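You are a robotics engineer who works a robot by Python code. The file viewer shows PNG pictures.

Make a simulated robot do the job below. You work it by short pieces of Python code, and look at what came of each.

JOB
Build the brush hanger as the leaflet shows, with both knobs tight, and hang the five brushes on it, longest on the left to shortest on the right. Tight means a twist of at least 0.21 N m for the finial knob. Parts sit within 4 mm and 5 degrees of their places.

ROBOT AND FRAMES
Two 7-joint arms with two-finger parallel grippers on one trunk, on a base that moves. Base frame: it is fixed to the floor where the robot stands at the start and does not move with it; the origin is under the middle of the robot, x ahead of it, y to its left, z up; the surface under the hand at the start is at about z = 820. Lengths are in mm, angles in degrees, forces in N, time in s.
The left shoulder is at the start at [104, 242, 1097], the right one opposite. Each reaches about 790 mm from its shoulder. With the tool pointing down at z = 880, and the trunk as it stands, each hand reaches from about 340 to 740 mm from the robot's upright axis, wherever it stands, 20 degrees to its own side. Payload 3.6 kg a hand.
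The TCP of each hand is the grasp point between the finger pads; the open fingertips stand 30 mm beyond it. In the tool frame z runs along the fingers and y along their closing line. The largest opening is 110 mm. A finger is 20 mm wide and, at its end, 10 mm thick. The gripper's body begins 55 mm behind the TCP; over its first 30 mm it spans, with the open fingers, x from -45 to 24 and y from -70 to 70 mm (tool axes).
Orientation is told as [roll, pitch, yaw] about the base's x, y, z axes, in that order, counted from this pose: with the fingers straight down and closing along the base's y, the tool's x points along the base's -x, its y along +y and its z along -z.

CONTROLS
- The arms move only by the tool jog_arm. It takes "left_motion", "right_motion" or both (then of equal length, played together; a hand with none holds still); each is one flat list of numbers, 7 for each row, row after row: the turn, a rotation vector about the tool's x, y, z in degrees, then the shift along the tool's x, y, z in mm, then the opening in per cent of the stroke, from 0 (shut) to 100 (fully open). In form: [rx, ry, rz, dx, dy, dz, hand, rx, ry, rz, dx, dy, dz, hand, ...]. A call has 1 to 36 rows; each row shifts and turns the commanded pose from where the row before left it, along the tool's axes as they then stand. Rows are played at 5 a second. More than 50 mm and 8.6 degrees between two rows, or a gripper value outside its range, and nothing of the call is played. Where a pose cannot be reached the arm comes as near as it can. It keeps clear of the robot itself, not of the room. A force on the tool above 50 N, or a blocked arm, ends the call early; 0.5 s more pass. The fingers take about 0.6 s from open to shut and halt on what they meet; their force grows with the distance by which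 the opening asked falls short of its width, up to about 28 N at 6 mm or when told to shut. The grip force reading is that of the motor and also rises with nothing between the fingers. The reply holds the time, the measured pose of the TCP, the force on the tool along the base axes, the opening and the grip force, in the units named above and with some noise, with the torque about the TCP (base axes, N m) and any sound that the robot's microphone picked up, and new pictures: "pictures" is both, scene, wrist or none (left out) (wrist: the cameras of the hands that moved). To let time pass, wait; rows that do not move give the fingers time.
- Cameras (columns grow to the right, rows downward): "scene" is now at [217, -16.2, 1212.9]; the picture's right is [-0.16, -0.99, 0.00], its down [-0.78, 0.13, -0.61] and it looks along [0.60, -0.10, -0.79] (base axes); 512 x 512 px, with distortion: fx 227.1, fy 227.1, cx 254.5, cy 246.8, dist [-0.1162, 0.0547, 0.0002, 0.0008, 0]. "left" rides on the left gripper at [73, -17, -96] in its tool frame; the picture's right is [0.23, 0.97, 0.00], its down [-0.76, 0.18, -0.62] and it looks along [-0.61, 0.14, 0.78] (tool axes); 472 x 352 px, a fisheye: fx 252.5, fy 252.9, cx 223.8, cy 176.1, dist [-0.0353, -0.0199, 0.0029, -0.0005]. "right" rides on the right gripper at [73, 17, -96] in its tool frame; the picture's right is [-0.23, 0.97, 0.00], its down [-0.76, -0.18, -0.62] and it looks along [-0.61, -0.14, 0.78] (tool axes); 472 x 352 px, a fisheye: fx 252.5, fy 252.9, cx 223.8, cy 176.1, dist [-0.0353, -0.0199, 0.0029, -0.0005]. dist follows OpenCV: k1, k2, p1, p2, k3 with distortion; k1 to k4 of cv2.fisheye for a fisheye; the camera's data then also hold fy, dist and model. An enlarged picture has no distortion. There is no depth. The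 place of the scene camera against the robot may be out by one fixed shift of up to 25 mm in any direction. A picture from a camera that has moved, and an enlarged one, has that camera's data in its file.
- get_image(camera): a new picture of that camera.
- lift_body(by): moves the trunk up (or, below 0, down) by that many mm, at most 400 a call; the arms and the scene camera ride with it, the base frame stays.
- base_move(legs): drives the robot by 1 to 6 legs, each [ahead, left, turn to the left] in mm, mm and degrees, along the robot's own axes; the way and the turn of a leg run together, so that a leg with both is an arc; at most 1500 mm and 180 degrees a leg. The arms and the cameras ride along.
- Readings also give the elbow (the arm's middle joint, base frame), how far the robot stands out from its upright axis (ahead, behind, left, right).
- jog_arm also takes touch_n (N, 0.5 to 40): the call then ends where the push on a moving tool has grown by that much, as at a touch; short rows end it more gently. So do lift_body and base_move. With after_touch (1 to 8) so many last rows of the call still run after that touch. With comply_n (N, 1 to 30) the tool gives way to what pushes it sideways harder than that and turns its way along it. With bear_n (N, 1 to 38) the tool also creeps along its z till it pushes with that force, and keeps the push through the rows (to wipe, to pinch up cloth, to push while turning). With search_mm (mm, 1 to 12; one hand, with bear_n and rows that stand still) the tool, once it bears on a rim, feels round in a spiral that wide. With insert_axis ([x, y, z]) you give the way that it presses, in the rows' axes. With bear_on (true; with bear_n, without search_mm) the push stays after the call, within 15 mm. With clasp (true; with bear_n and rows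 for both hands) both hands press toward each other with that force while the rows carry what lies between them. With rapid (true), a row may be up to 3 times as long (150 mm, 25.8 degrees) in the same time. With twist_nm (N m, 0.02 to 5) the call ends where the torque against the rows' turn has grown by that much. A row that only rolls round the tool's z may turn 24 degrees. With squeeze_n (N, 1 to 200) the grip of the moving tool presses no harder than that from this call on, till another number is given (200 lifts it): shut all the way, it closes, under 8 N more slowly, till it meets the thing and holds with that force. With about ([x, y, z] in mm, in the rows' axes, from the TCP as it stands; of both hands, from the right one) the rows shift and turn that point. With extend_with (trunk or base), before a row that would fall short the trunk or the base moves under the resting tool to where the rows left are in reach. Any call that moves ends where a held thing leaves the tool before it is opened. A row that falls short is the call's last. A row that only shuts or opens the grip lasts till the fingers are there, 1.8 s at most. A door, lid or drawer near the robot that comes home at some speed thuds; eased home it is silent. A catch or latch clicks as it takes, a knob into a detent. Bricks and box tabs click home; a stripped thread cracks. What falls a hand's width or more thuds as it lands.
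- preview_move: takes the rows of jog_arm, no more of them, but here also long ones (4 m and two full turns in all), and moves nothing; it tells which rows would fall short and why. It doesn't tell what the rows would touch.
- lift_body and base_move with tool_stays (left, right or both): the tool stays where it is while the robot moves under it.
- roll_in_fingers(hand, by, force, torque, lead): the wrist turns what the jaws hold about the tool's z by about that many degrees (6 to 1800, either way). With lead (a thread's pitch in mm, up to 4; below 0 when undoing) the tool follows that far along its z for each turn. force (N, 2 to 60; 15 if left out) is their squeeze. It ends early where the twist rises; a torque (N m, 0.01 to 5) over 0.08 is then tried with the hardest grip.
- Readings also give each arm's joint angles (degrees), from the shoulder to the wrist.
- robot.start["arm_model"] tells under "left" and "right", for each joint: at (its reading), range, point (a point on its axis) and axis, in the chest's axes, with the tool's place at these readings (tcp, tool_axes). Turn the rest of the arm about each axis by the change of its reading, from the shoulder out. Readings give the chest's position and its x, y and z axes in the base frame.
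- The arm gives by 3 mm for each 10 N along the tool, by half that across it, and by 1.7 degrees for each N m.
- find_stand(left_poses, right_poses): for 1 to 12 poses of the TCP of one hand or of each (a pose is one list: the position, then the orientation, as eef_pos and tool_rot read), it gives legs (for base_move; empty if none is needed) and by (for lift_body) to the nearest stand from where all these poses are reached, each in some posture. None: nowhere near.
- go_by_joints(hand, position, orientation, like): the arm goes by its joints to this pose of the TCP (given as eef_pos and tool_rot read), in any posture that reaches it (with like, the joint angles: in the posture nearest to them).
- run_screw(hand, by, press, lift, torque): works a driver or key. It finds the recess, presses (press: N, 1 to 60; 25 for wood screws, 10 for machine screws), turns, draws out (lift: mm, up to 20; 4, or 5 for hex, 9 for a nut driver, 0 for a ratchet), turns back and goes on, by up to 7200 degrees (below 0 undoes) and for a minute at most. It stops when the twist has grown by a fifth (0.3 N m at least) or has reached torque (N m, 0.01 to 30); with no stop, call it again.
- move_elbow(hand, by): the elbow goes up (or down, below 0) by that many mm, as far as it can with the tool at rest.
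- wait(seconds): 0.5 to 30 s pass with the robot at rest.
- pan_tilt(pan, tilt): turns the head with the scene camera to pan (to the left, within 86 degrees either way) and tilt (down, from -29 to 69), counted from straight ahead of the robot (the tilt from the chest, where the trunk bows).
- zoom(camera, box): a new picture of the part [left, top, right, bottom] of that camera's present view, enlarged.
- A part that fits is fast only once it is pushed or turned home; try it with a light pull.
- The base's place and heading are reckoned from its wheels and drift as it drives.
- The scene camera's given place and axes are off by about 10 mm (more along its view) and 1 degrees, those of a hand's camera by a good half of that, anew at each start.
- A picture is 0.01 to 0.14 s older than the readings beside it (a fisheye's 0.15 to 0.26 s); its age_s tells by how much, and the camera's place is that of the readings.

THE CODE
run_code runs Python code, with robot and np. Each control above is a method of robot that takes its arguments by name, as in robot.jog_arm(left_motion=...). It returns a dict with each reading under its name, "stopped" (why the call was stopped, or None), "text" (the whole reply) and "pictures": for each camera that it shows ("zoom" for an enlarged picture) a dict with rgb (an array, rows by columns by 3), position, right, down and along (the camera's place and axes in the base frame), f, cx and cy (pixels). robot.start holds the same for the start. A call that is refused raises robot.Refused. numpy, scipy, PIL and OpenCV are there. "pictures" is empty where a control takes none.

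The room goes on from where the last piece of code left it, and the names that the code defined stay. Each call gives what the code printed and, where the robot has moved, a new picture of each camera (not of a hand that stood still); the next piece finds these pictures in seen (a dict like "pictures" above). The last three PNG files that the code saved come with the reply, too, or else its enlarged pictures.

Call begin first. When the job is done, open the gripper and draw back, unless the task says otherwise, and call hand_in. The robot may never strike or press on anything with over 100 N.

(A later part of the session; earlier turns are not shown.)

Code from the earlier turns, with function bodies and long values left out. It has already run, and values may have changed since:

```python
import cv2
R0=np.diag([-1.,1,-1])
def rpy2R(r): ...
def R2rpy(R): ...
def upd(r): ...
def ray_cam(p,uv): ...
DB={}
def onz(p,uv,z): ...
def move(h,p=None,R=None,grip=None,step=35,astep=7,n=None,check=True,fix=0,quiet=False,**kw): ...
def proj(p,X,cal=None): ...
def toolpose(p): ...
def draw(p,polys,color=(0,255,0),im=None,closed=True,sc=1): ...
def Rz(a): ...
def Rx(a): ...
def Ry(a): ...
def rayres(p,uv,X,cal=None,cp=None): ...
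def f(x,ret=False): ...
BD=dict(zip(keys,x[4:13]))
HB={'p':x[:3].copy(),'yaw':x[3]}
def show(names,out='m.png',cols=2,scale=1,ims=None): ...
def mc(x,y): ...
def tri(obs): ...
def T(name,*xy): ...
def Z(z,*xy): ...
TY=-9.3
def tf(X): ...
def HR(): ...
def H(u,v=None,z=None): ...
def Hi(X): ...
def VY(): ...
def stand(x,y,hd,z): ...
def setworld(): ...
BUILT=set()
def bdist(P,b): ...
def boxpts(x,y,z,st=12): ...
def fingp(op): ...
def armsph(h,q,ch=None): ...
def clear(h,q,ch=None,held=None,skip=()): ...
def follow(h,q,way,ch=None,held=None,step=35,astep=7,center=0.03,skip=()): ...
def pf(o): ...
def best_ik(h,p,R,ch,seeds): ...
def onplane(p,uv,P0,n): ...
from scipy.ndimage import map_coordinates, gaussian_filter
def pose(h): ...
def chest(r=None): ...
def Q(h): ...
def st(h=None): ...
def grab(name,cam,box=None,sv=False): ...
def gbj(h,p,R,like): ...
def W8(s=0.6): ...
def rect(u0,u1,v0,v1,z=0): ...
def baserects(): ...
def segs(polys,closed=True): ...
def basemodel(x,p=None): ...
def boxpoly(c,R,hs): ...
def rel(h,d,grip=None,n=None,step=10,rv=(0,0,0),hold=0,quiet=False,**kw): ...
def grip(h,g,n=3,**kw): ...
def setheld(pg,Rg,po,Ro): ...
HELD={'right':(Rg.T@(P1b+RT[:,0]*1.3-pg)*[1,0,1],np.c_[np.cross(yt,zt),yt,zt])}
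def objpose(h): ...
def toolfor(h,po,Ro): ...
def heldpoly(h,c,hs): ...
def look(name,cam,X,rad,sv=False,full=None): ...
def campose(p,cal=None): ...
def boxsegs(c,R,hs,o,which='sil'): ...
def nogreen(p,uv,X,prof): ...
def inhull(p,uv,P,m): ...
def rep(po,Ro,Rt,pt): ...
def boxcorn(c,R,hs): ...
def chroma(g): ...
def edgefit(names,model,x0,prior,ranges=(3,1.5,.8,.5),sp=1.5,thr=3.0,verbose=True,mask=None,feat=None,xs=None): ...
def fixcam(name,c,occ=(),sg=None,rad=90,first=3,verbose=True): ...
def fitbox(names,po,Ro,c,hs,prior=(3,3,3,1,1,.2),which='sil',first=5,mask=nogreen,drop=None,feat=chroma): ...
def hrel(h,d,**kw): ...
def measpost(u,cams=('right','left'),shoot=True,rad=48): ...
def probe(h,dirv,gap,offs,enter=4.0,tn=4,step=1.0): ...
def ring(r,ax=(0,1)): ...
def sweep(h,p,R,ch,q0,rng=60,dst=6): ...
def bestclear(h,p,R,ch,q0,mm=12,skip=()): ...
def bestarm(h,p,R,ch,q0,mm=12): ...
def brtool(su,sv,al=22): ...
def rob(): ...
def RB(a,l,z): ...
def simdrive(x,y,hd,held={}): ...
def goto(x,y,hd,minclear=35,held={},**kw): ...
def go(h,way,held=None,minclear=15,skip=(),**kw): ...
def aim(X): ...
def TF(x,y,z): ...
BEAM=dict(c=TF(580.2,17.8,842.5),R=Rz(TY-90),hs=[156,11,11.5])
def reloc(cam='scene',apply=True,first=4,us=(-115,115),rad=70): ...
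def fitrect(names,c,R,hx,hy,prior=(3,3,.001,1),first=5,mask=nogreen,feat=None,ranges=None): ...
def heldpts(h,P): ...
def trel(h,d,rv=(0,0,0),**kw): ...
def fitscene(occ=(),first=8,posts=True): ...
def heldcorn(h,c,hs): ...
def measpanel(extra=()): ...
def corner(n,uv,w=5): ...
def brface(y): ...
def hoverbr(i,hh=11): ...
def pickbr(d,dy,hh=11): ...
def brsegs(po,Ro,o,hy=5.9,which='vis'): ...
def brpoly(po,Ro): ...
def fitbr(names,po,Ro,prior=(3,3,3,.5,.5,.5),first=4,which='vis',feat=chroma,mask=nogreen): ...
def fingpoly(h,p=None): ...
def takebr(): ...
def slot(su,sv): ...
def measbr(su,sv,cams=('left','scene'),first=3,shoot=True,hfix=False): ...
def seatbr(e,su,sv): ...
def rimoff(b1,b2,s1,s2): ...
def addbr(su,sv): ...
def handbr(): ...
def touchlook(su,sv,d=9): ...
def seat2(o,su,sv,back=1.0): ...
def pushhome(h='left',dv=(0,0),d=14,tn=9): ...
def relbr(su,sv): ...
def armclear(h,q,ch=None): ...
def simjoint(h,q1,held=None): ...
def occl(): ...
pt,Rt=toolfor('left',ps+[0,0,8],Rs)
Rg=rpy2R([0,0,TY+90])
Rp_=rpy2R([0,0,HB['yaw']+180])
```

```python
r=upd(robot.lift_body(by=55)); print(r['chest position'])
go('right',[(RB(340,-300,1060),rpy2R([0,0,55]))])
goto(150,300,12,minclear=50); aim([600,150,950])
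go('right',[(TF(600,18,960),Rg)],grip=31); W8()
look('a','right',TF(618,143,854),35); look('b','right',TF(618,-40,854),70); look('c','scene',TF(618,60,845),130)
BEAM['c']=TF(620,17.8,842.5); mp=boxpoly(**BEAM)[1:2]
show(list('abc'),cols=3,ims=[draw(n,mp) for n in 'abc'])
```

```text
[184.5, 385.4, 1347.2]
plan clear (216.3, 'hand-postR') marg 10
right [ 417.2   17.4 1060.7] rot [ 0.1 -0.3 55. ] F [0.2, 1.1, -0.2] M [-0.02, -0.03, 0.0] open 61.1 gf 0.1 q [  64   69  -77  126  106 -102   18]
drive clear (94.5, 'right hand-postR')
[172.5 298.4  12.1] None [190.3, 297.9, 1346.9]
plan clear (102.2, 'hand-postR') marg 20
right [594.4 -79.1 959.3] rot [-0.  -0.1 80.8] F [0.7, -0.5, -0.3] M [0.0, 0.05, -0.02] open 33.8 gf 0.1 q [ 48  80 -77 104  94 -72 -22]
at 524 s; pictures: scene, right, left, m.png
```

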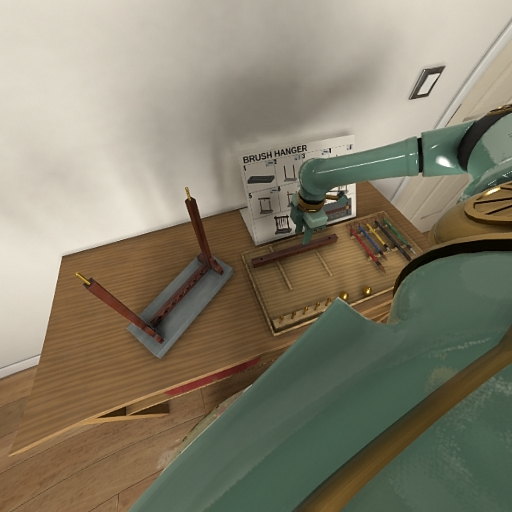

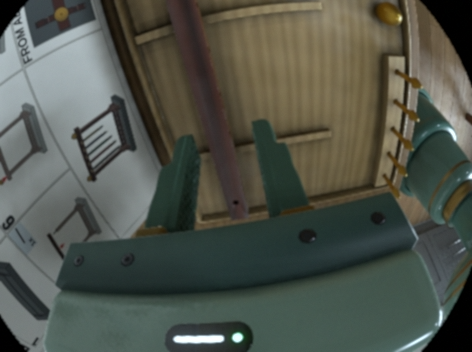

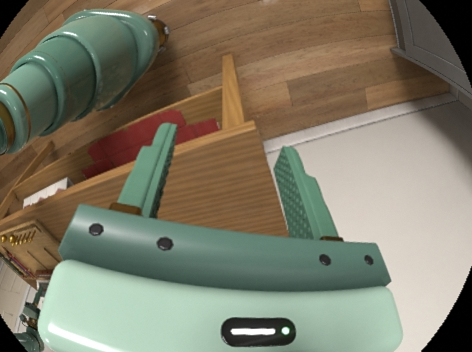

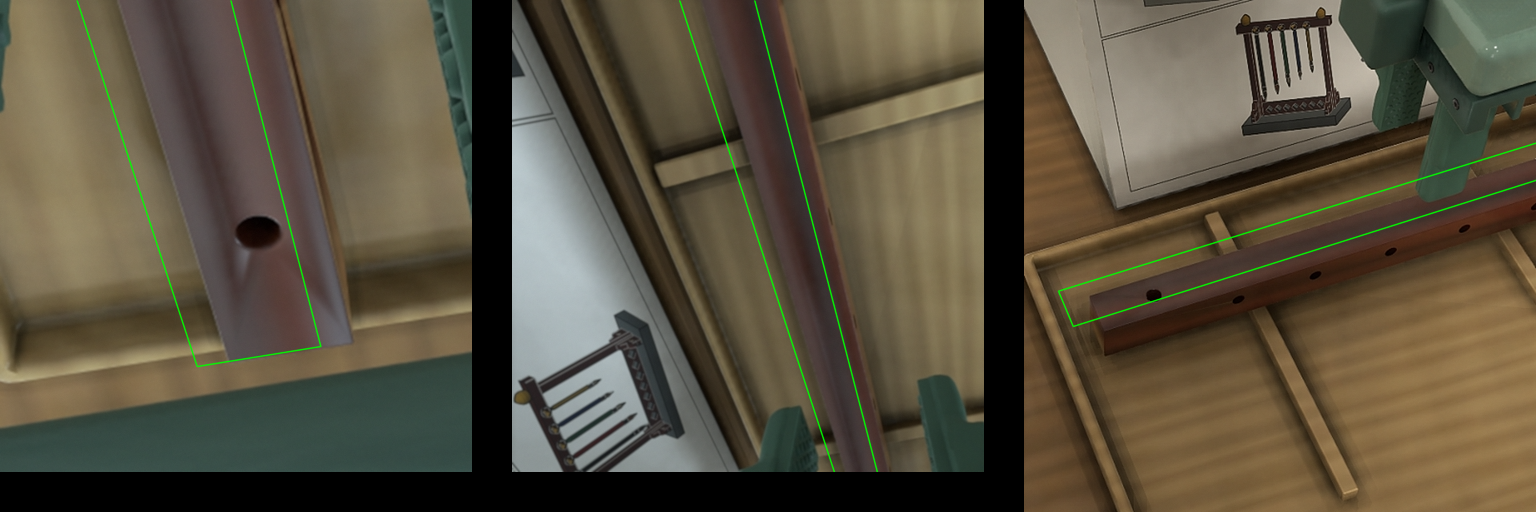

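```python
c,R,m=fitrect(['a','b'],TF(613,19,853.5),Rz(TY-90),156,11,prior=(3,3,.001,1),first=3)
tp,tR=toolpose(DB['a']); print(tf(c),R2rpy(R@R0),tf(tp)); print('hole',(onz('a',(258,232),853.5)[0]-c)@R)
show(['a','b'],ims=[draw(n,m,closed=False) for n in 'ab'])
dy=R2rpy(R@R0)[2]+180-R2rpy(tR)[2]; d=c-tp; d[2]=0; print(d,dy)
rel('right',d+[0,0,-65],rv=(0,0,dy),step=20); W8()
look('c','right',c+R@[-60,0,0],60); c2,R2,m=fitrect(['c'],c,R,156,11,prior=(1.5,1.5,.001,.5),first=2); tp,tR=toolpose(DB['c']); print((c2-tp)@R2)
show(['c'],'n.png',ims=[draw('c',m,closed=False)])
```

```text
fit [ 1.26 -0.44  0.   -0.14] n [118, 236] med 0.11
[614.32  18.77 853.5 ] [  0.     0.   -99.44] [599.18  18.55 959.89]
hole [-125.92   -0.33   -0.  ]
[14.97 -2.23  0.  ] -0.2193317795920251
right [609.1 -80.9 895.6] rot [ 0.   0.  80.8] F [0.2, -0.1, 0.1] M [0.01, 0.01, 0.0] open 33.8 gf 0.0 q [ 43  72 -78  91  90 -65 -28]
fit [-0.06  0.01  0.   -0.26] n [121] med 0.12
[ -0.4    0.57 -42.19]
at 526 s; pictures: scene, right, m.png, n.png
```

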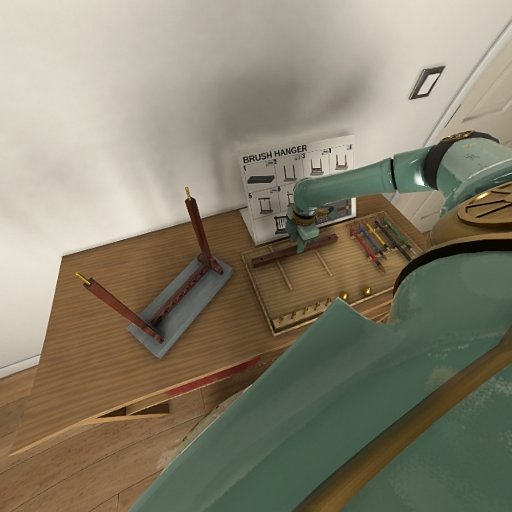

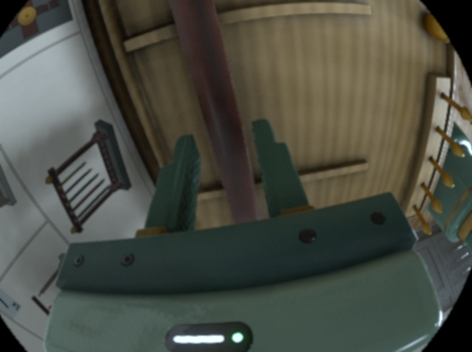

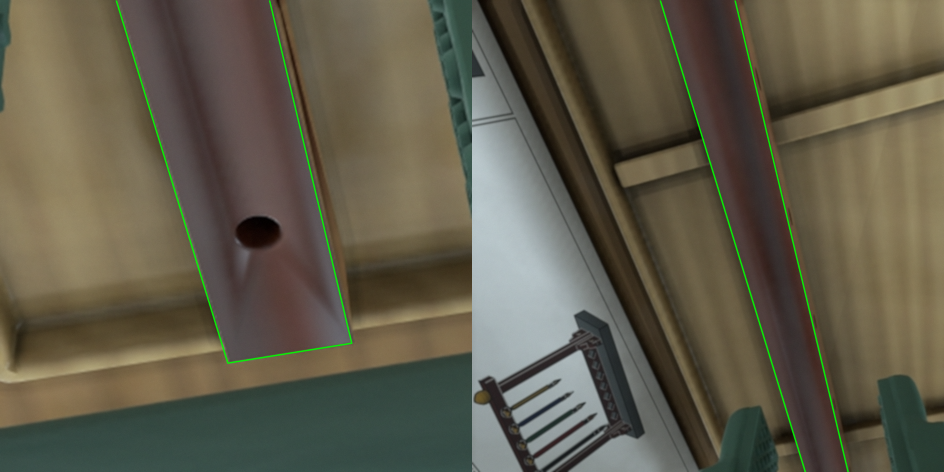

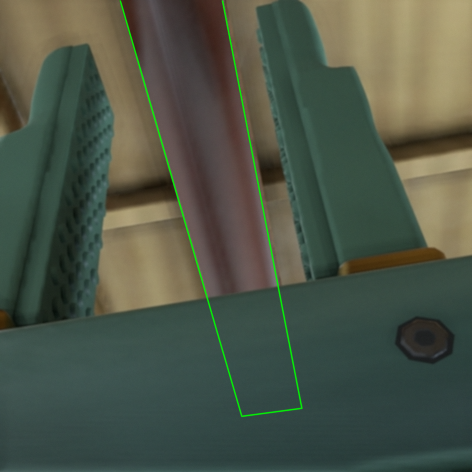

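```python
rel('right',R2@[0,0.5,0],n=1,quiet=True)
r=rel('right',[0,0,858-pose('right')[0][2]],touch_n=3,step=5); assert not r['stopped']
r=grip('right',0); assert 20<r['right_opening']<23
HELD['right']=(np.array([-0.5,0,pose('right')[0][2]-831]),np.diag([1.,-1,-1]))
rel('right',[0,0,12],n=3,quiet=True); rel('right',[-20,0,70],step=15)
BEAMP=boxpts((-156,156),(-11,11),(0,22.5),15); hp=heldpts('right',BEAMP)
w1=toolfor('right',np.array([520,-60,1130.]),Rz(-90)); w2=toolfor('right',H(40,-90,345),HR()); w3=toolfor('right',H(0,-30,330),HR())
pf(follow('right',Q('right'),[w1,w2,w3],held=hp))
go('right',[w1],held=hp,minclear=40,step=25); W8(); po,Ro=objpose('right')
look('a','scene',po+Ro@[-90,0,11],75); look('b','scene',po+Ro@[80,0,11],75); show(['a','b'])
```

```text
right [610.9 -80.6 857.9] rot [-0.  -0.1 80.8] F [0.6, -0.7, -0.3] M [-0.02, -0.01, 0.01] open 33.8 gf 0.1 q [ 40  67 -79  84  88 -60 -31]
right [611.1 -80.5 858.3] rot [-0.  -0.1 80.8] F [-0.1, 0.6, -0.2] M [0.04, 0.0, 0.02] open 21.8 gf 28.0 q [ 41  67 -79  84  88 -61 -31]
right [587.9 -80.3 938.7] rot [-0.  -0.1 80.8] F [-0.5, 0.6, -1.0] M [-0.01, 0.02, 0.03] open 21.8 gf 27.7 q [ 44  79 -76 102  92 -69 -23]
    q [ 57. 103. -59. 133. 123. -99. -15.] marg 11 err 0.0 dq 7 clear 88.4 held-tray
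    q [  86.   39.  -69.  118.  145. -137.   26.] marg 9 err 0.0 dq 9 clear 77.4 held-postR
    q [  85.   27.  -72.  103.  137. -135.   21.] marg 22 err 0.0 dq 5 clear 20.6 held-postR
plan clear (88.4, 'held-tray') marg 11
right [ 522.1  -60.3 1158.2] rot [-0.2  0.  89.6] F [-0.3, -1.1, -1.2] M [0.0, 0.04, 0.03] open 21.8 gf 28.3 q [  61  102  -62  133  124 -101  -14]
at 535 s; pictures: scene, right, m.png
```

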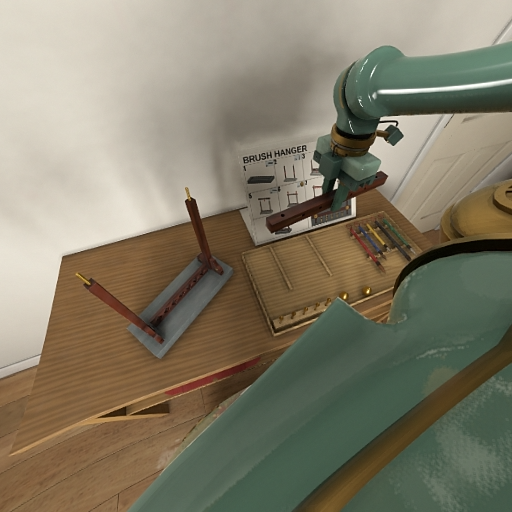

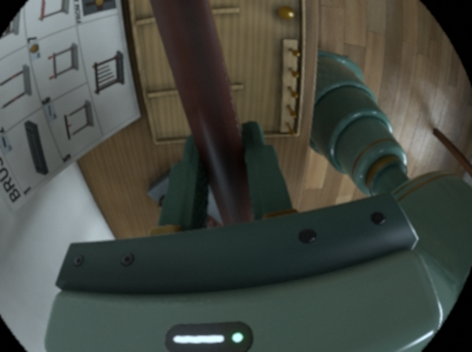

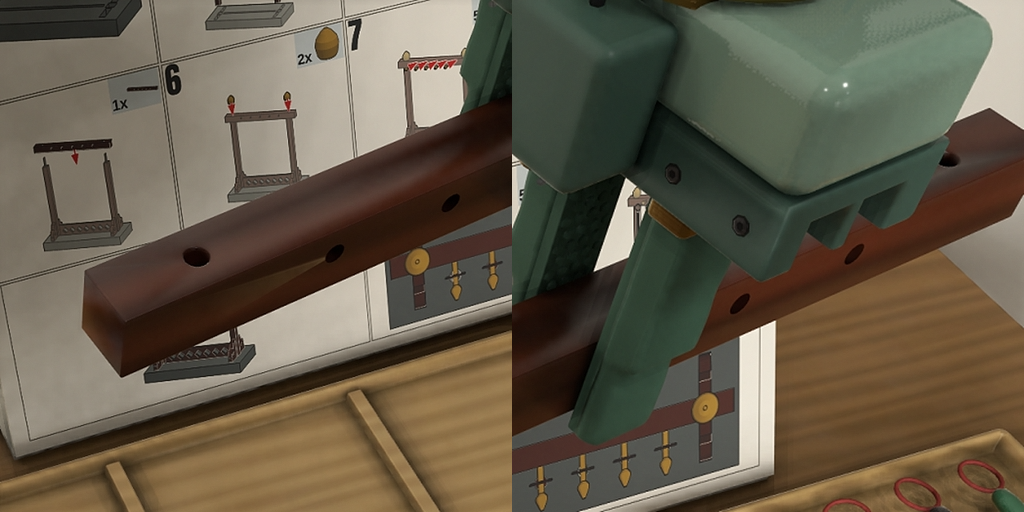

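```python
go('left',[(H(-250,-60,170),rpy2R([0,0,-40]))],grip=100); W8()
reloc('left',first=12,us=(-120,0),rad=70)
aim(H(0,0,200)); fitscene(first=14)
look('a','scene',H(-125.3,0,305),22); look('b','scene',H(125.3,0,305),22); 
mp=[[H(u*125.3,0,312)] for u in (-1,1)]+[[H(u*125.3,0,276)] for u in (-1,1)]
show(['a','b'],ims=[draw(n,mp) for n in 'ab'])
```

```text
plan clear (77.3, 'wrist-postL') marg 13
left [ 472.   501.2 1021.6] rot [  0.1   0.1 -39.7] F [-0.9, 0.7, 0.6] M [-0.01, -0.02, 0.0] open 109.9 gf 0.0 q [  43   34  -61  121  104 -135   70]
fit [-4.93 -3.26 -0.   -0.28] n [94, 44] med 0.01
fit [-0.07  0.02 -0.41 -0.04 -0.04 -0.02] n [120, 82, 30, 58] med 0.06
scene cal [12.69  1.86  5.24  0.25 -0.35  0.67]
at 539 s; pictures: scene, left, rl.png, m.png
```

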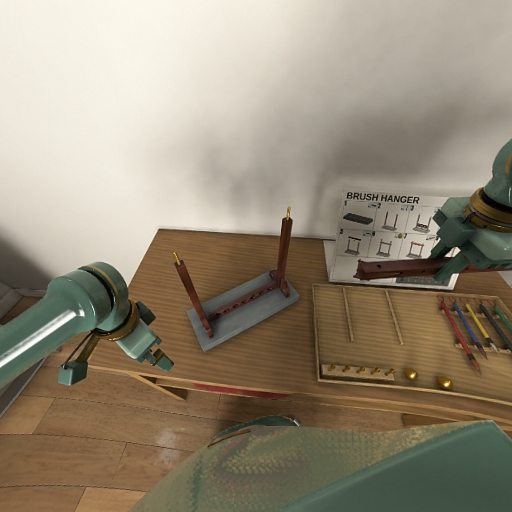

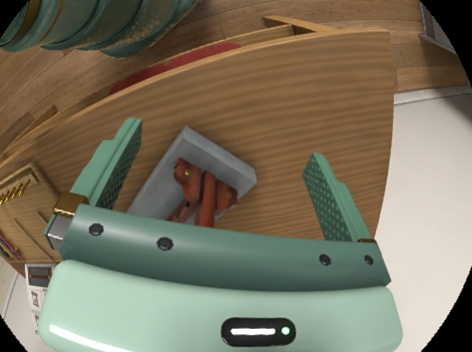

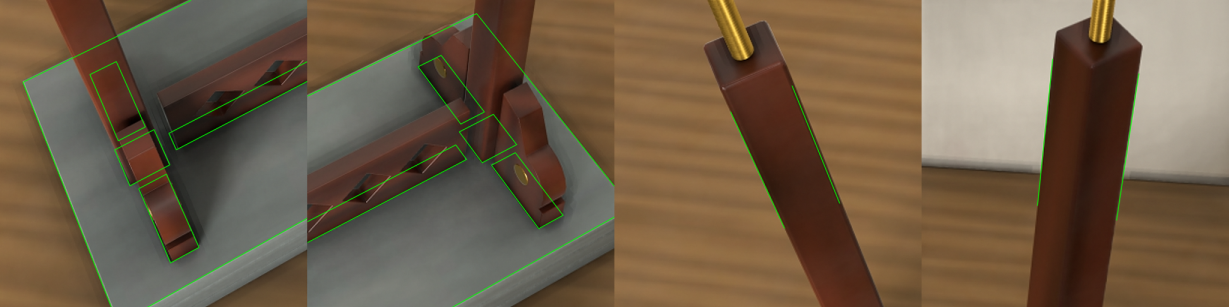

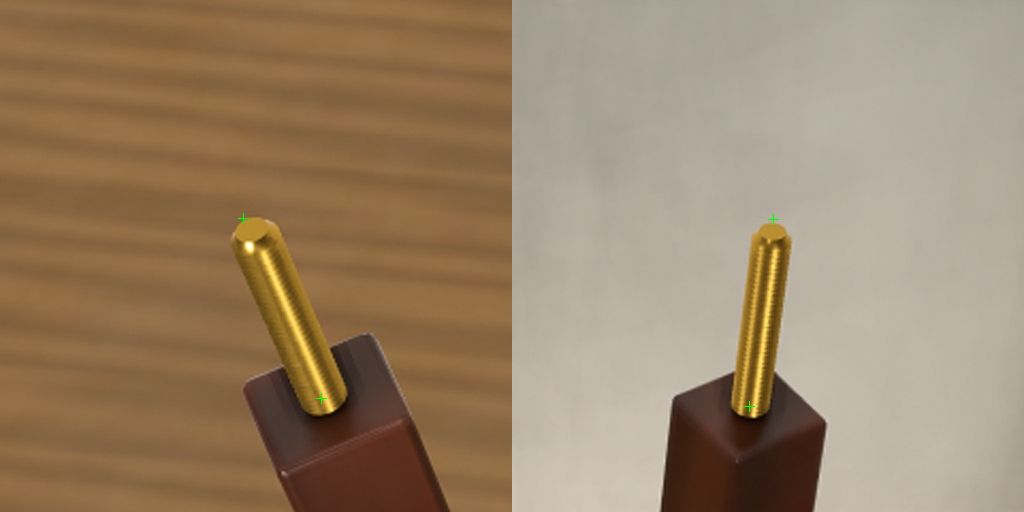

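```python
Rl=rpy2R([0,-42,HB['yaw']+8])
go('left',[(H(-270,-40,230),rpy2R([0,-20,-50])),(H(-225,-5,280),Rl)],minclear=30)
w2=toolfor('right',H(40,-90,345),HR()); w3=toolfor('right',H(0,-20,335),HR()); w4=toolfor('right',H(0,0,317),HR())
go('right',[w2,w3],held=hp,minclear=15,step=25)
move('right',*w4,step=6,touch_n=3); W8()
look('a','scene',H(-130,0,320),32); look('b','scene',H(130,0,320),32); look('c','left',H(-135,0,315),32); look('d','left',H(125,0,315),40)
po,Ro=objpose('right'); mp=heldpoly('right',[0,0,11.25],[156,11,11.25])+[[H(u*125.3,0,309.7)] for u in (-1,1)]+[[po+Ro@[u*125.5,0,22.5]] for u in (-1,1)]
show(list('abcd'),ims=[draw(n,mp) for n in 'abcd'])
```

```text
plan clear (88.1, 'hand-postL') marg 11
left [ 532.1  505.6 1131.6] rot [  0.  -41.8 -55.5] F [-0.8, 0.1, -0.2] M [0.0, 0.03, 0.01] open 109.9 gf 0.0 q [  26   35  -23  128   98 -104   18]
plan clear (23.0, 'held-postL') marg 9
right [ 619.3  296.2 1212.8] rot [  0.1   0.3 116.1] F [-1.2, 0.3, -1.2] M [0.01, 0.0, -0.03] open 21.8 gf 27.9 q [  86   26  -71  102  138 -137   22]
right [ 634.8  304.1 1195.6] rot [ -0.1  -0.1 116.1] F [0.4, -0.6, -1.2] M [0.0, -0.02, -0.01] open 21.8 gf 28.1 q [  82   24  -69   97  134 -137   18]
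at 549 s; pictures: scene, right, left, m.png
```

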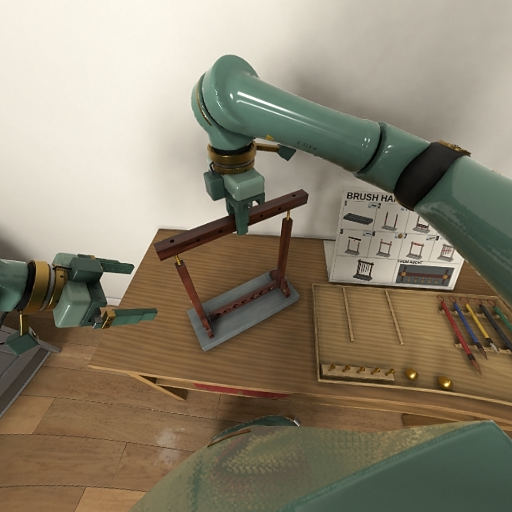

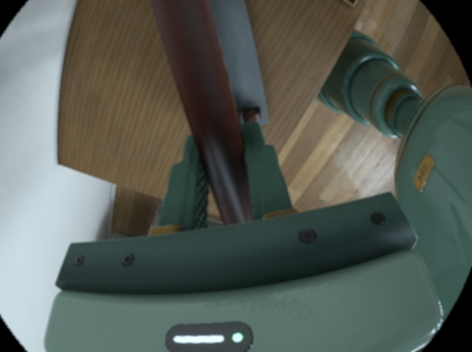

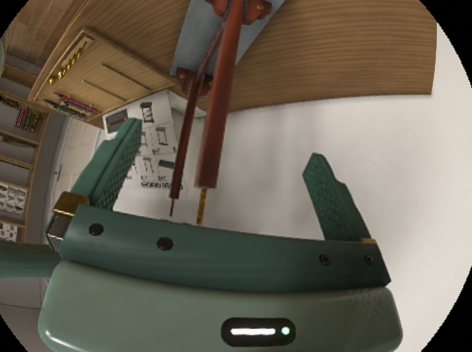

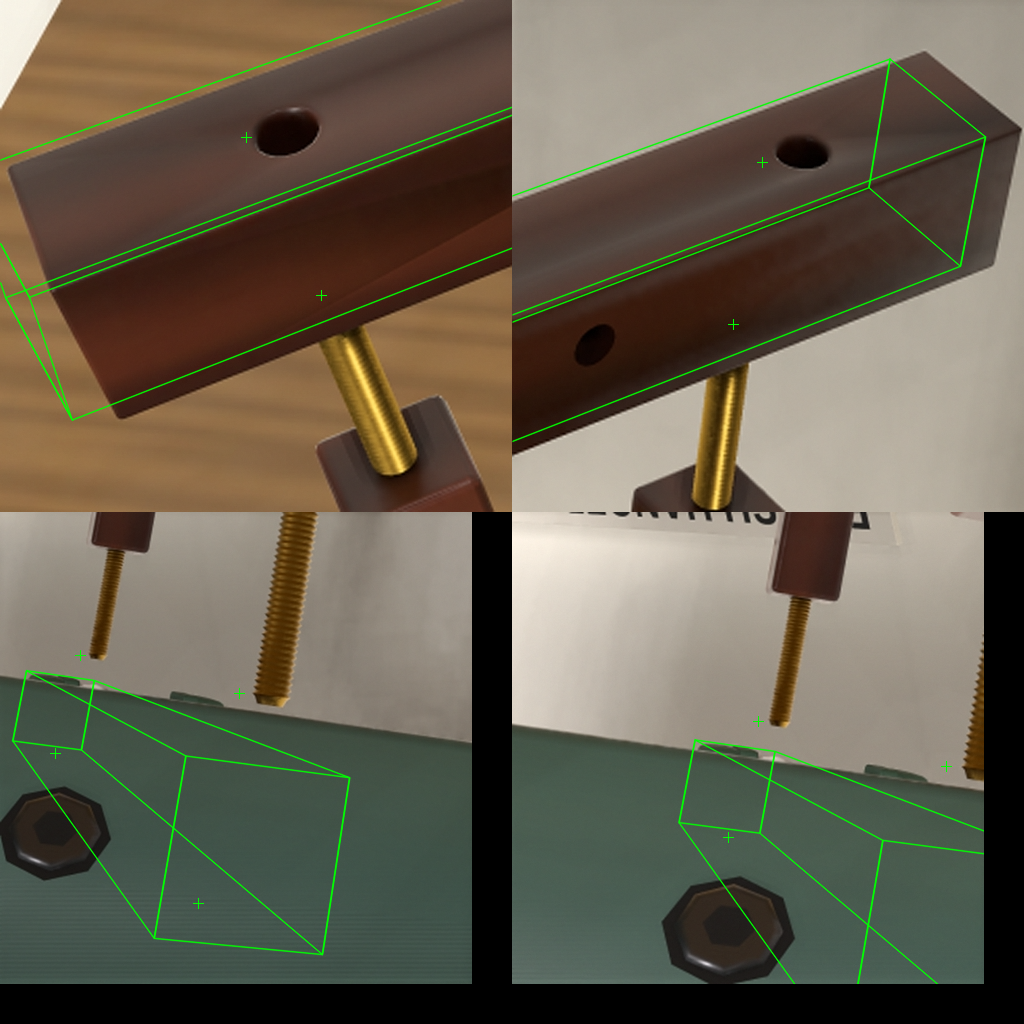

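```python
hrel('right',[-4,0,-2],n=2,quiet=True)
go('left',[(H(-215,5,290),rpy2R([0,-68,HB['yaw']+8]))],minclear=20); W8()
def beamlook():
    look('a','scene',H(-130,0,320),32); look('b','scene',H(130,0,320),32); look('c','left',H(-135,0,315),24); look('d','left',H(125,0,315),25)
    show(list('abcd'),scale=1.25)
beamlook()
```

```text
plan clear (108.0, 'hand-postL') marg 16
left [ 547.   499.6 1140. ] rot [ -1.4 -68.1 -54.5] F [0.5, -0.5, 1.3] M [0.0, -0.01, 0.02] open 109.9 gf 0.1 q [ 10  23  -7 124 100 -86 -13]
at 551 s; pictures: scene, right, left, m.png
```

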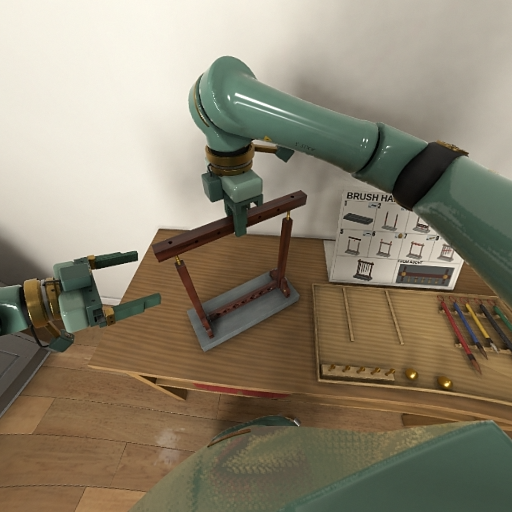

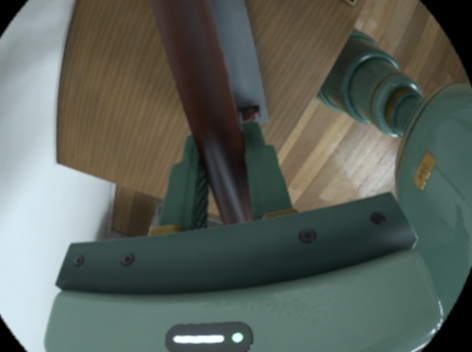

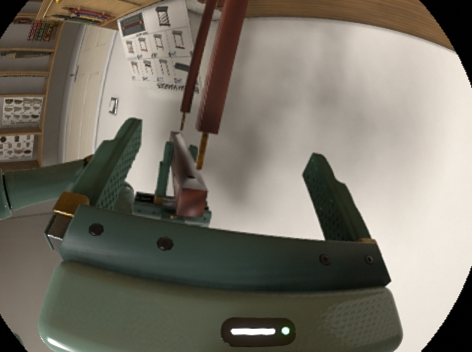

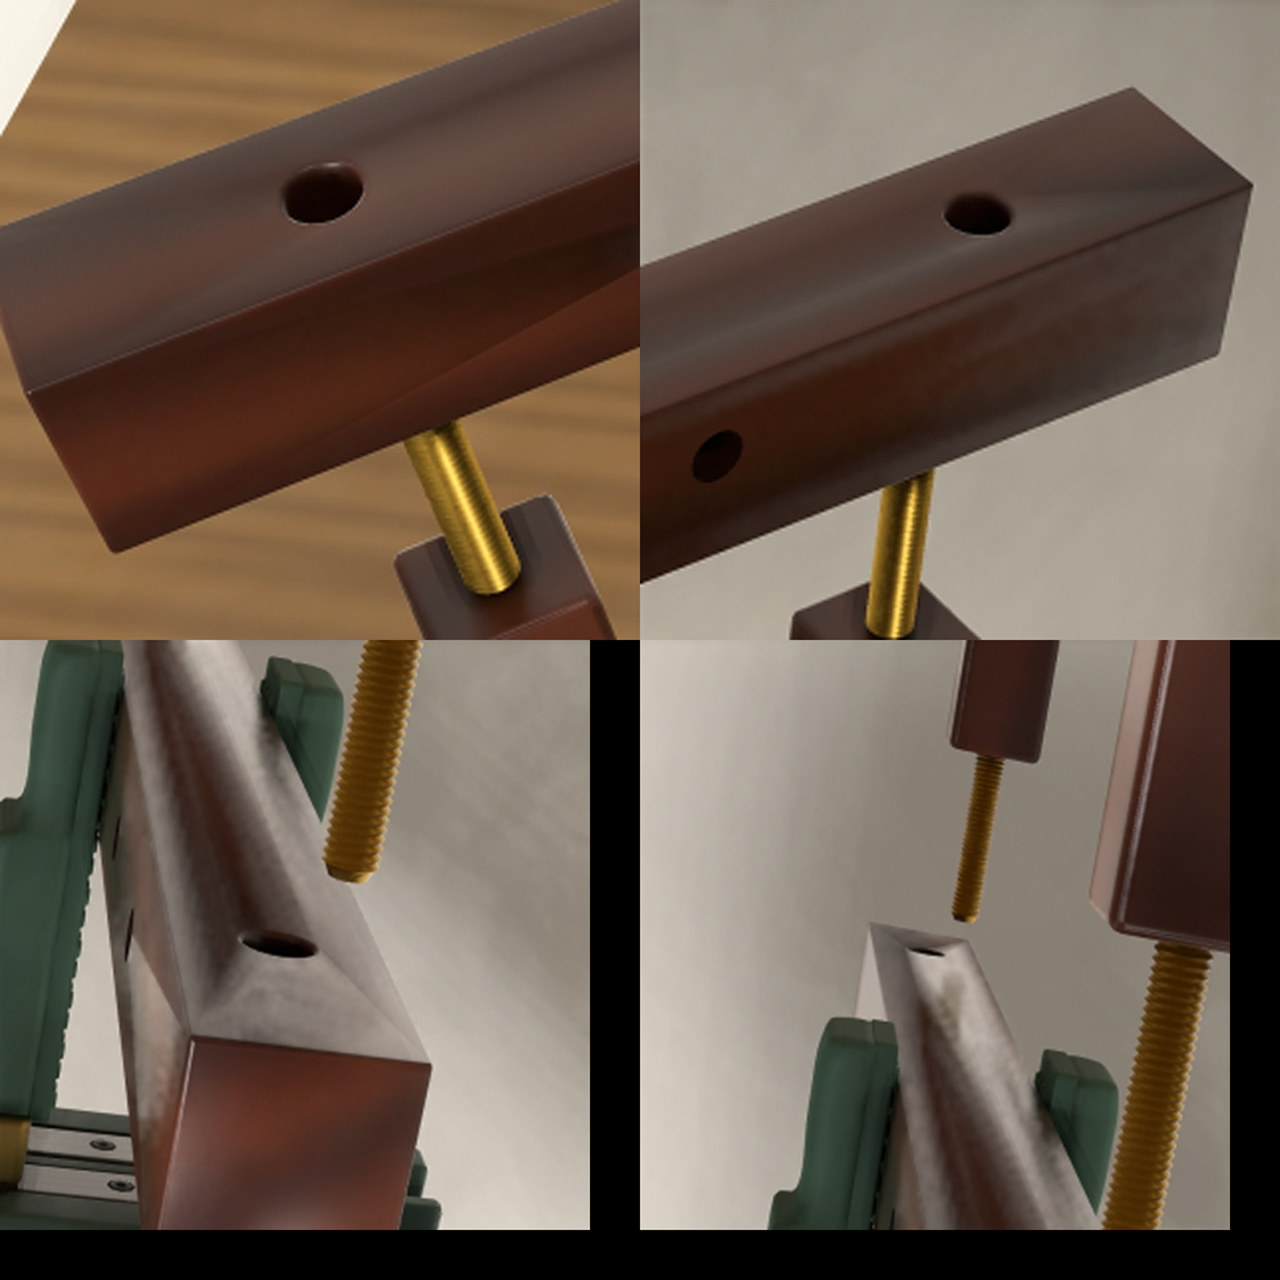

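```python
def beamoff(hL,tL,hR,tR,sL,sR,bL,bR):
    out=[]
    for u,hh,tt,ss,bb in [(-125.3,hL,tL,sL,bL),(125.3,hR,tR,sR,bR)]:
        a=Hi(onplane(*mc(*hh),H(u,0,0),HR()[:,0])[0]); b=Hi(onplane(*mc(*tt),H(u,0,0),HR()[:,0])[0]); dv,dz=(a-b)[1:]
        sb=Hi(onplane(*mc(*bb),H(0,0,276),[0,0,1])[0])
        ht=Hi(onplane(*mc(*ss),H(0,sb[1]+dv,0),HR()[:,1])[0]); print('u',u,'du %.2f dv %.2f dz %.2f'%(ht[0]-sb[0],dv,dz),'z via scene %.1f'%(ht[2]-22.5-309.7),'studbase',sb)
        out.append([ht[0]-sb[0],dv,dz])
    return np.array(out)
o=beamoff((279,945),(349,880),(927,951),(964,921),(322,193),(978,214),(492,572),(892,623))
def fixbeam(o,dz):
    m=o.mean(0); hrel('right',[-m[0],-m[1],dz-m[2]],rv=HR()@[0,np.degrees((o[1,2]-o[0,2])/250),-np.degrees((o[1,1]-o[0,1])/250)],n=3,hold=1)
fixbeam(o,2.5); W8(); beamlook()
```

```text
u -125.3 du -0.57 dv -5.70 dz 7.82 z via scene 9.1 studbase [-124.95   -0.08  276.  ]
u 125.3 du -0.66 dv -6.35 dz 7.48 z via scene 8.8 studbase [125.77  -0.1  276.  ]
right [ 639.3  310.4 1188.7] rot [  0.    0.  116.6] F [-0.3, -0.8, -0.9] M [-0.04, -0.01, -0.01] open 21.8 gf 27.8 q [  81   23  -69   96  132 -136   17]
at 553 s; pictures: scene, right, m.png
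```

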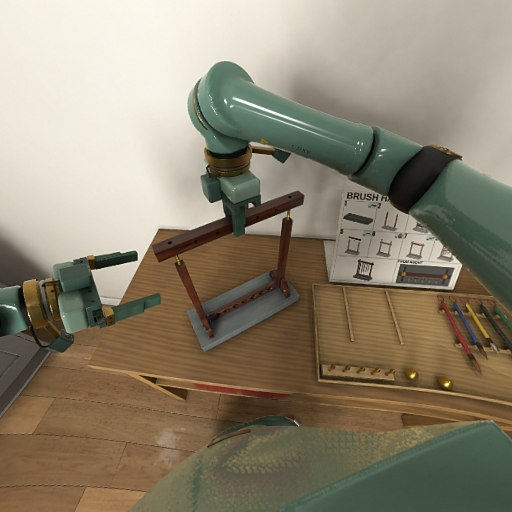

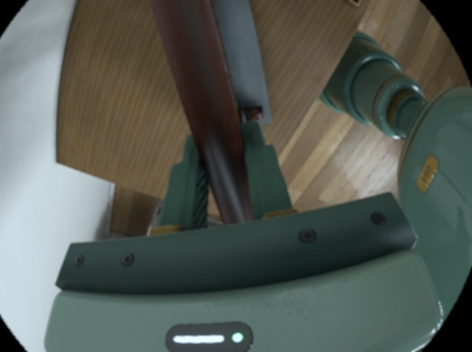

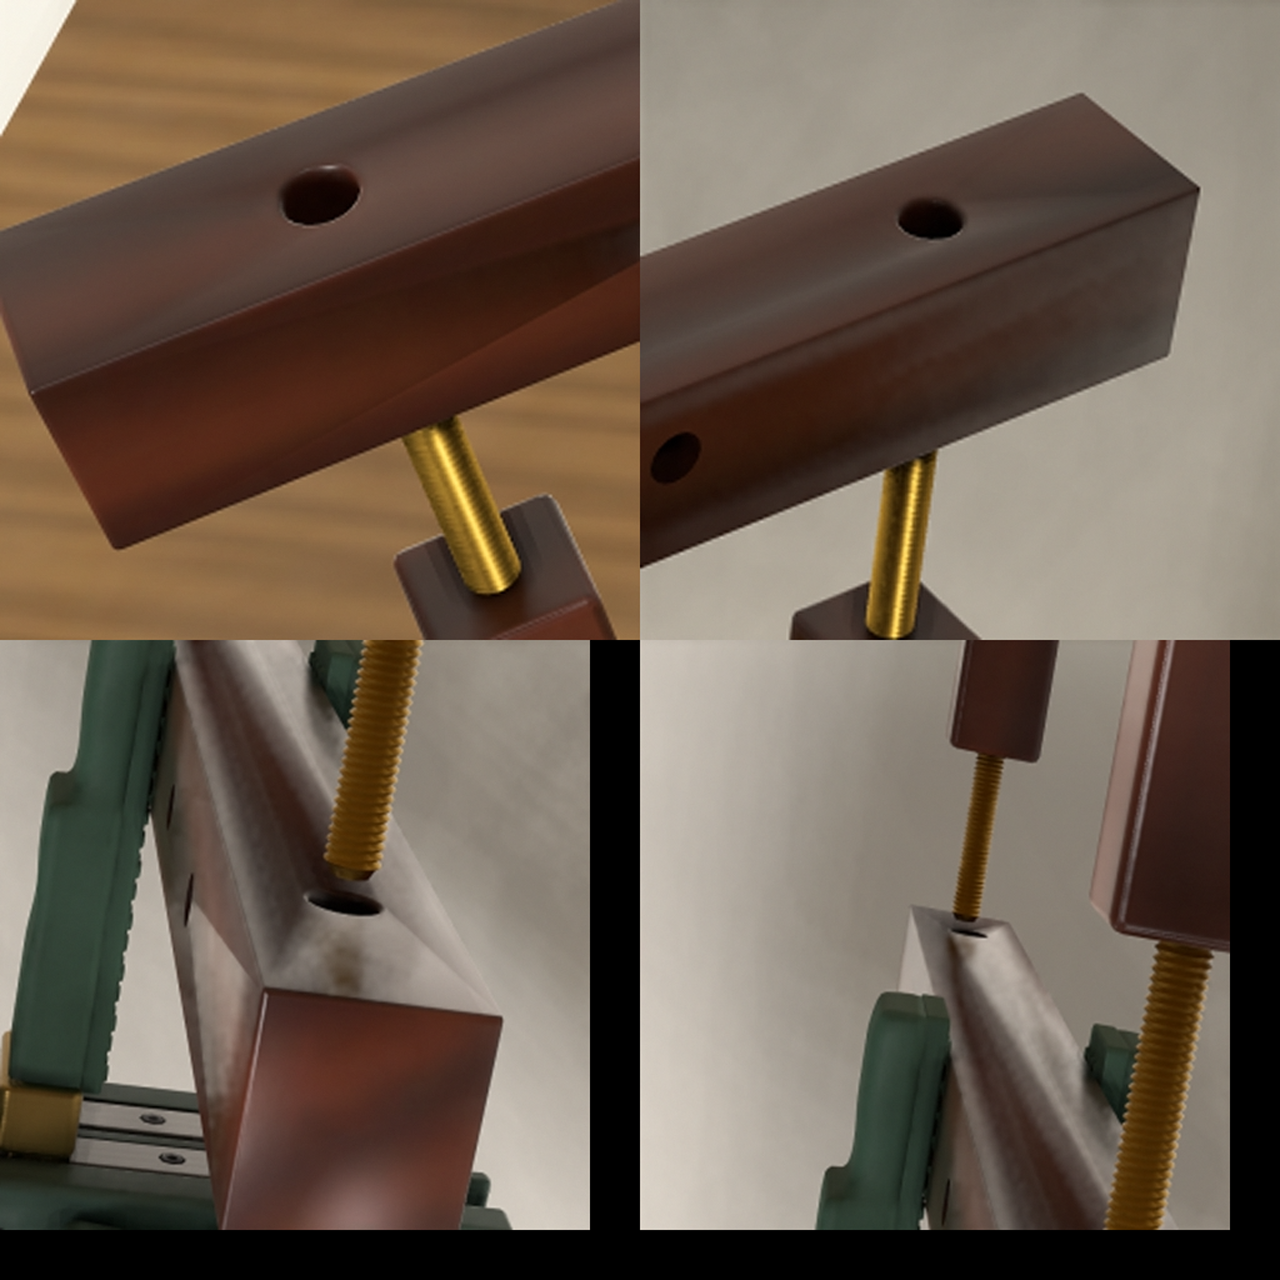

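```python
o=beamoff((344,903),(351,876),(969,934),(965,919),(320,195),(931,218),(492,572),(892,623))
fixbeam(o,2.0); z0=pose('right')[0][2]
r=hrel('right',[0,0,-10],step=1,touch_n=4,hold=1); print(z0-pose('right')[0][2])
if not r['stopped']:
    r=hrel('right',[0,0,-32],step=2,touch_n=6,hold=1); print(z0-pose('right')[0][2])
r=W8(); print(r['right_mean force']@HR(),r['right_moment']@HR())
look('a','scene',H(-130,0,295),32); look('b','scene',H(130,0,295),32); look('c','left',H(-135,0,285),30); look('d','left',H(125,0,285),30); show(list('abcd'),scale=.9)
```

```text
u -125.3 du -0.79 dv -0.18 dz 2.91 z via scene 3.8 studbase [-124.95   -0.08  276.  ]
u 125.3 du -0.86 dv 1.30 dz 2.88 z via scene 3.6 studbase [125.77  -0.1  276.  ]
right [ 638.7  307.7 1187.8] rot [  0.    0.  116.1] F [0.3, -0.1, -1.3] M [-0.01, -0.01, 0.01] open 21.8 gf 28.5 q [  81   23  -69   96  132 -136   17]
right [ 639.   308.2 1176.7] rot [  0.    0.  116.1] F [0.0, 0.5, -1.3] M [0.02, -0.01, 0.01] open 21.8 gf 27.8 q [  80   23  -69   96  130 -136   17]
11.099999999999909
right [ 639.9  308.4 1152.4] rot [  0.    0.  116.1] F [0.7, 0.1, -1.5] M [0.0, 0.01, 0.0] open 21.8 gf 28.0 q [  75   23  -67   96  126 -136   15]
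STOPPED: stopped in row 15 (right hand): the force on the tool changed by as much as was asked; the commanded pose now lies on the row's line, as far along as the tool got
35.40000000000009
[-0.15  0.47 -1.21] [ 0.   -0.01  0.02]
at 560 s; pictures: scene, right, m.png
```

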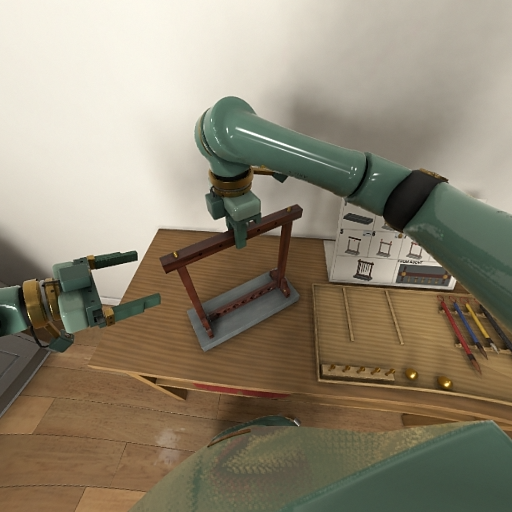

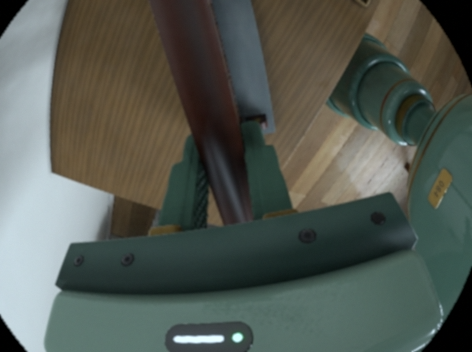

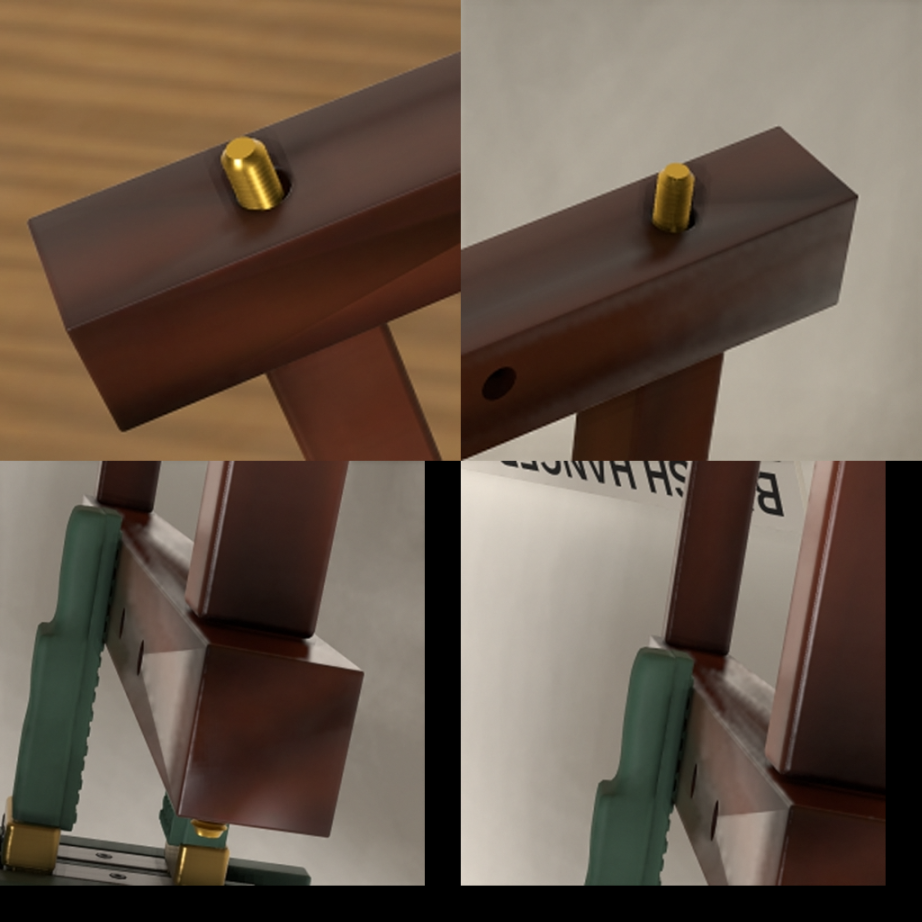

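```python
hrel('right',[-0.5,0,0],n=1,quiet=True); hrel('right',[0,0,-2],step=.5,touch_n=3,quiet=True)
grip('right',40,quiet=True); rel('right',[0,0,55],step=12)
BUILT.add('B'); setworld()
go('right',[(H(90,-110,360),pose('right')[1]),(np.array([520,-60,1100.]),rpy2R([0,0,60])),(TF(450,-47,930),rpy2R([0,0,TY+40]))],grip=55); W8()
look('a','right',TF(419,-47,842),35); look('b','scene',TF(419,-47,842),35); look('c','scene',TF(408,-126,842),35); look('d','right',TF(408,-126,842),35)
show(list('abcd'))
```

```text
right [ 638.3  308.6 1208.1] rot [  0.    0.  116.1] F [0.4, 0.0, 0.2] M [0.0, 0.0, -0.01] open 44.0 gf 0.0 q [  85   23  -70   96  136 -136   18]
plan clear (97.8, 'hand-postR') marg 8
right [ 435.4 -119.4  927. ] rot [ 0.1  0.  30.6] F [-0.2, 0.6, 0.1] M [0.01, -0.01, 0.01] open 60.7 gf 0.1 q [ 38  98 -96 122  66 -44  35]
at 571 s; pictures: scene, right, m.png
```

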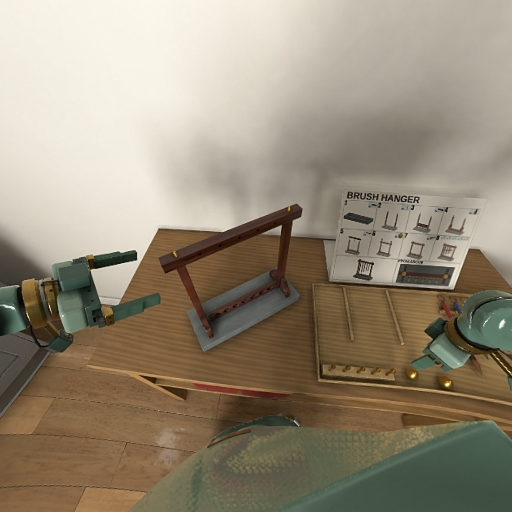

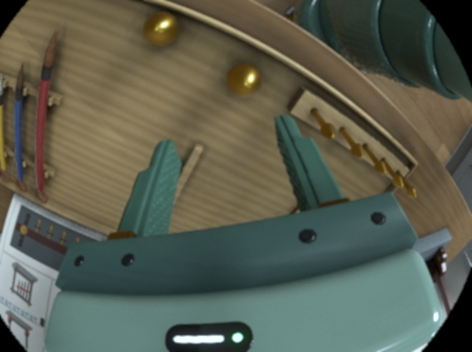

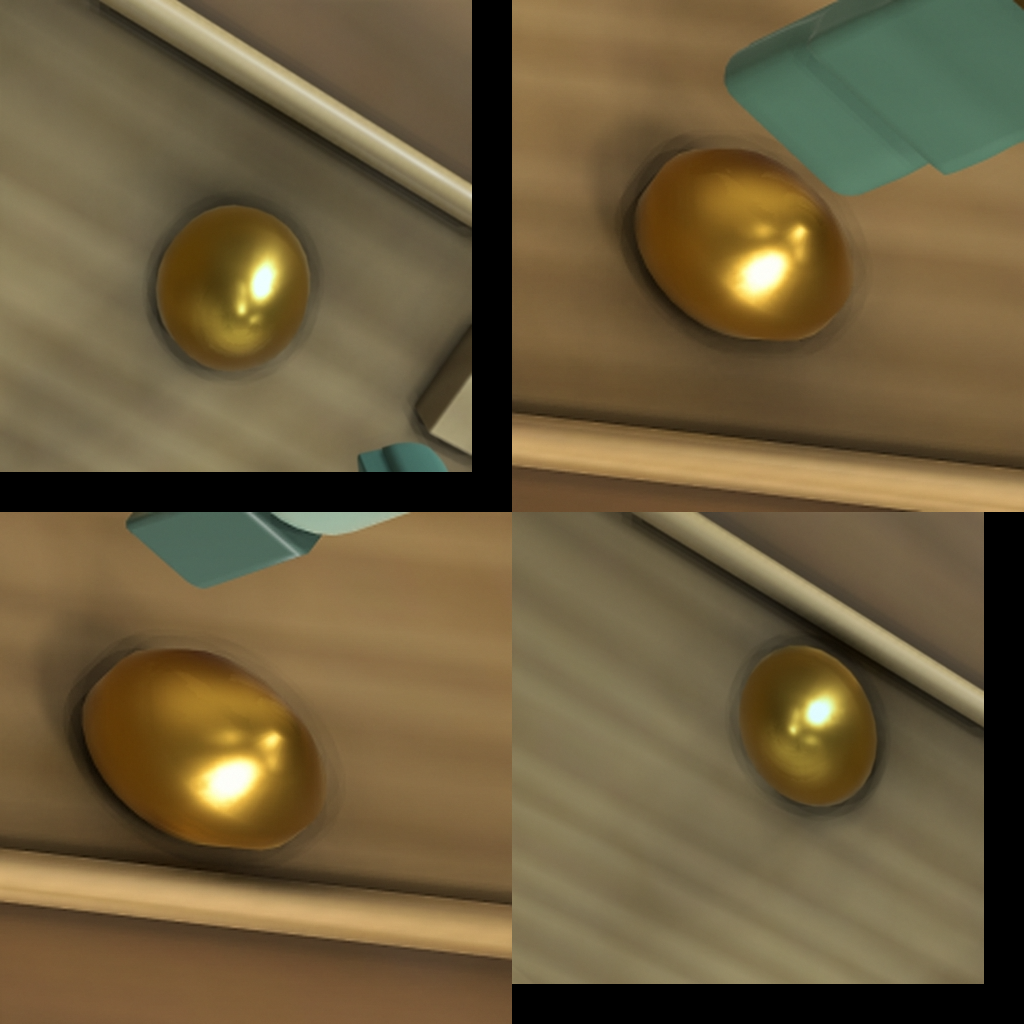

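```python
def conefit(n,pts,z):
    p=DB[n]; o,Rc=campose(p); d=ray_cam(p,pts)@Rc.T
    a=np.linalg.lstsq(d,np.ones(len(d)),rcond=None)[0]; ca=1/np.linalg.norm(a); a=a*ca
    t=(z-o[2])/a[2]; return o+a*t,t*np.sqrt(1-ca*ca)
def knobsil(n,X,rad=12):
    p=DB[n]; g=gaussian_filter(p['rgb'].astype(float),(1,1,0)); sat=(g[...,0]-g[...,2])/(g[...,0]+8)
    uv=proj(p,X)[0]; ppm=p['f']/((np.array(X)-campose(p)[0])@campose(p)[1][:,2]); pts=[]
    for a in np.radians(np.arange(0,360,8)):
        r=np.arange(0.55*rad*ppm,1.7*rad*ppm,.5); P=uv+np.outer(r,[np.cos(a),np.sin(a)])
        v=map_coordinates(sat,[P[:,1],P[:,0]],order=1,mode='nearest'); dv=v[:-6]-v[6:]; j=dv.argmax()
        if dv[j]>0.12 and v[j]>0.6: pts.append(P[j+3])
    return np.array(pts)
def knobpos(n,X,z=839.):
    pts=knobsil(n,X); c,r=conefit(n,pts,z); pts=knobsil(n,c)
    for i in range(3):
        c,r=conefit(n,pts,z); e=np.linalg.norm(rayres(DB[n],pts,c),axis=1)-r; pts=pts[np.abs(e)<max(.4,np.percentile(np.abs(e),85))]
    im=DB[n]['rgb'].copy()
    for q in pts: cv2.circle(im,(int(q[0]),int(q[1])),1,(0,255,0),-1)
    return c,r,im
K1,r1,_=knobpos('a',onz('a',(233,289),839)[0]); K2,r2,_=knobpos('d',onz('d',(296,214),839)[0]); print(tf(K1),r1,tf(K2),r2)
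Rk=rpy2R([0,0,TY+15])
go('right',[(K1*[1,1,0]+[0,0,897],Rk)],grip=36); W8()
look('e','right',K1,30); K1b,r,im=knobpos('e',K1); tp,tR=toolpose(DB['e']); print(tf(K1b),r,tR.T@(K1b-tp))
print(tri([('a',proj('a',K1)[0]),('e',proj('e',K1b)[0])]))
show(['e'],ims=[im])
```

```text
[422.35 -43.29 839.  ] 13.329495440455393 [ 411.62 -118.63  839.  ] 13.253667537471557
plan clear (97.0, 'hand-tray') marg 22
right [ 410.9 -111.9  897. ] rot [-0.   0.1  5.9] F [-0.3, 0.2, -0.3] M [0.01, -0.04, 0.04] open 39.9 gf 0.3 q [  36   94 -101  121   53  -41   69]
[422.08 -42.96 839.  ] 13.185407672017766 [ 1.04  0.91 57.5 ]
(array([ 410.18, -110.69,  837.65]), np.float64(0.051395302341315084), np.float64(5.010300849552754))
at 573 s; pictures: scene, right, m.png
```

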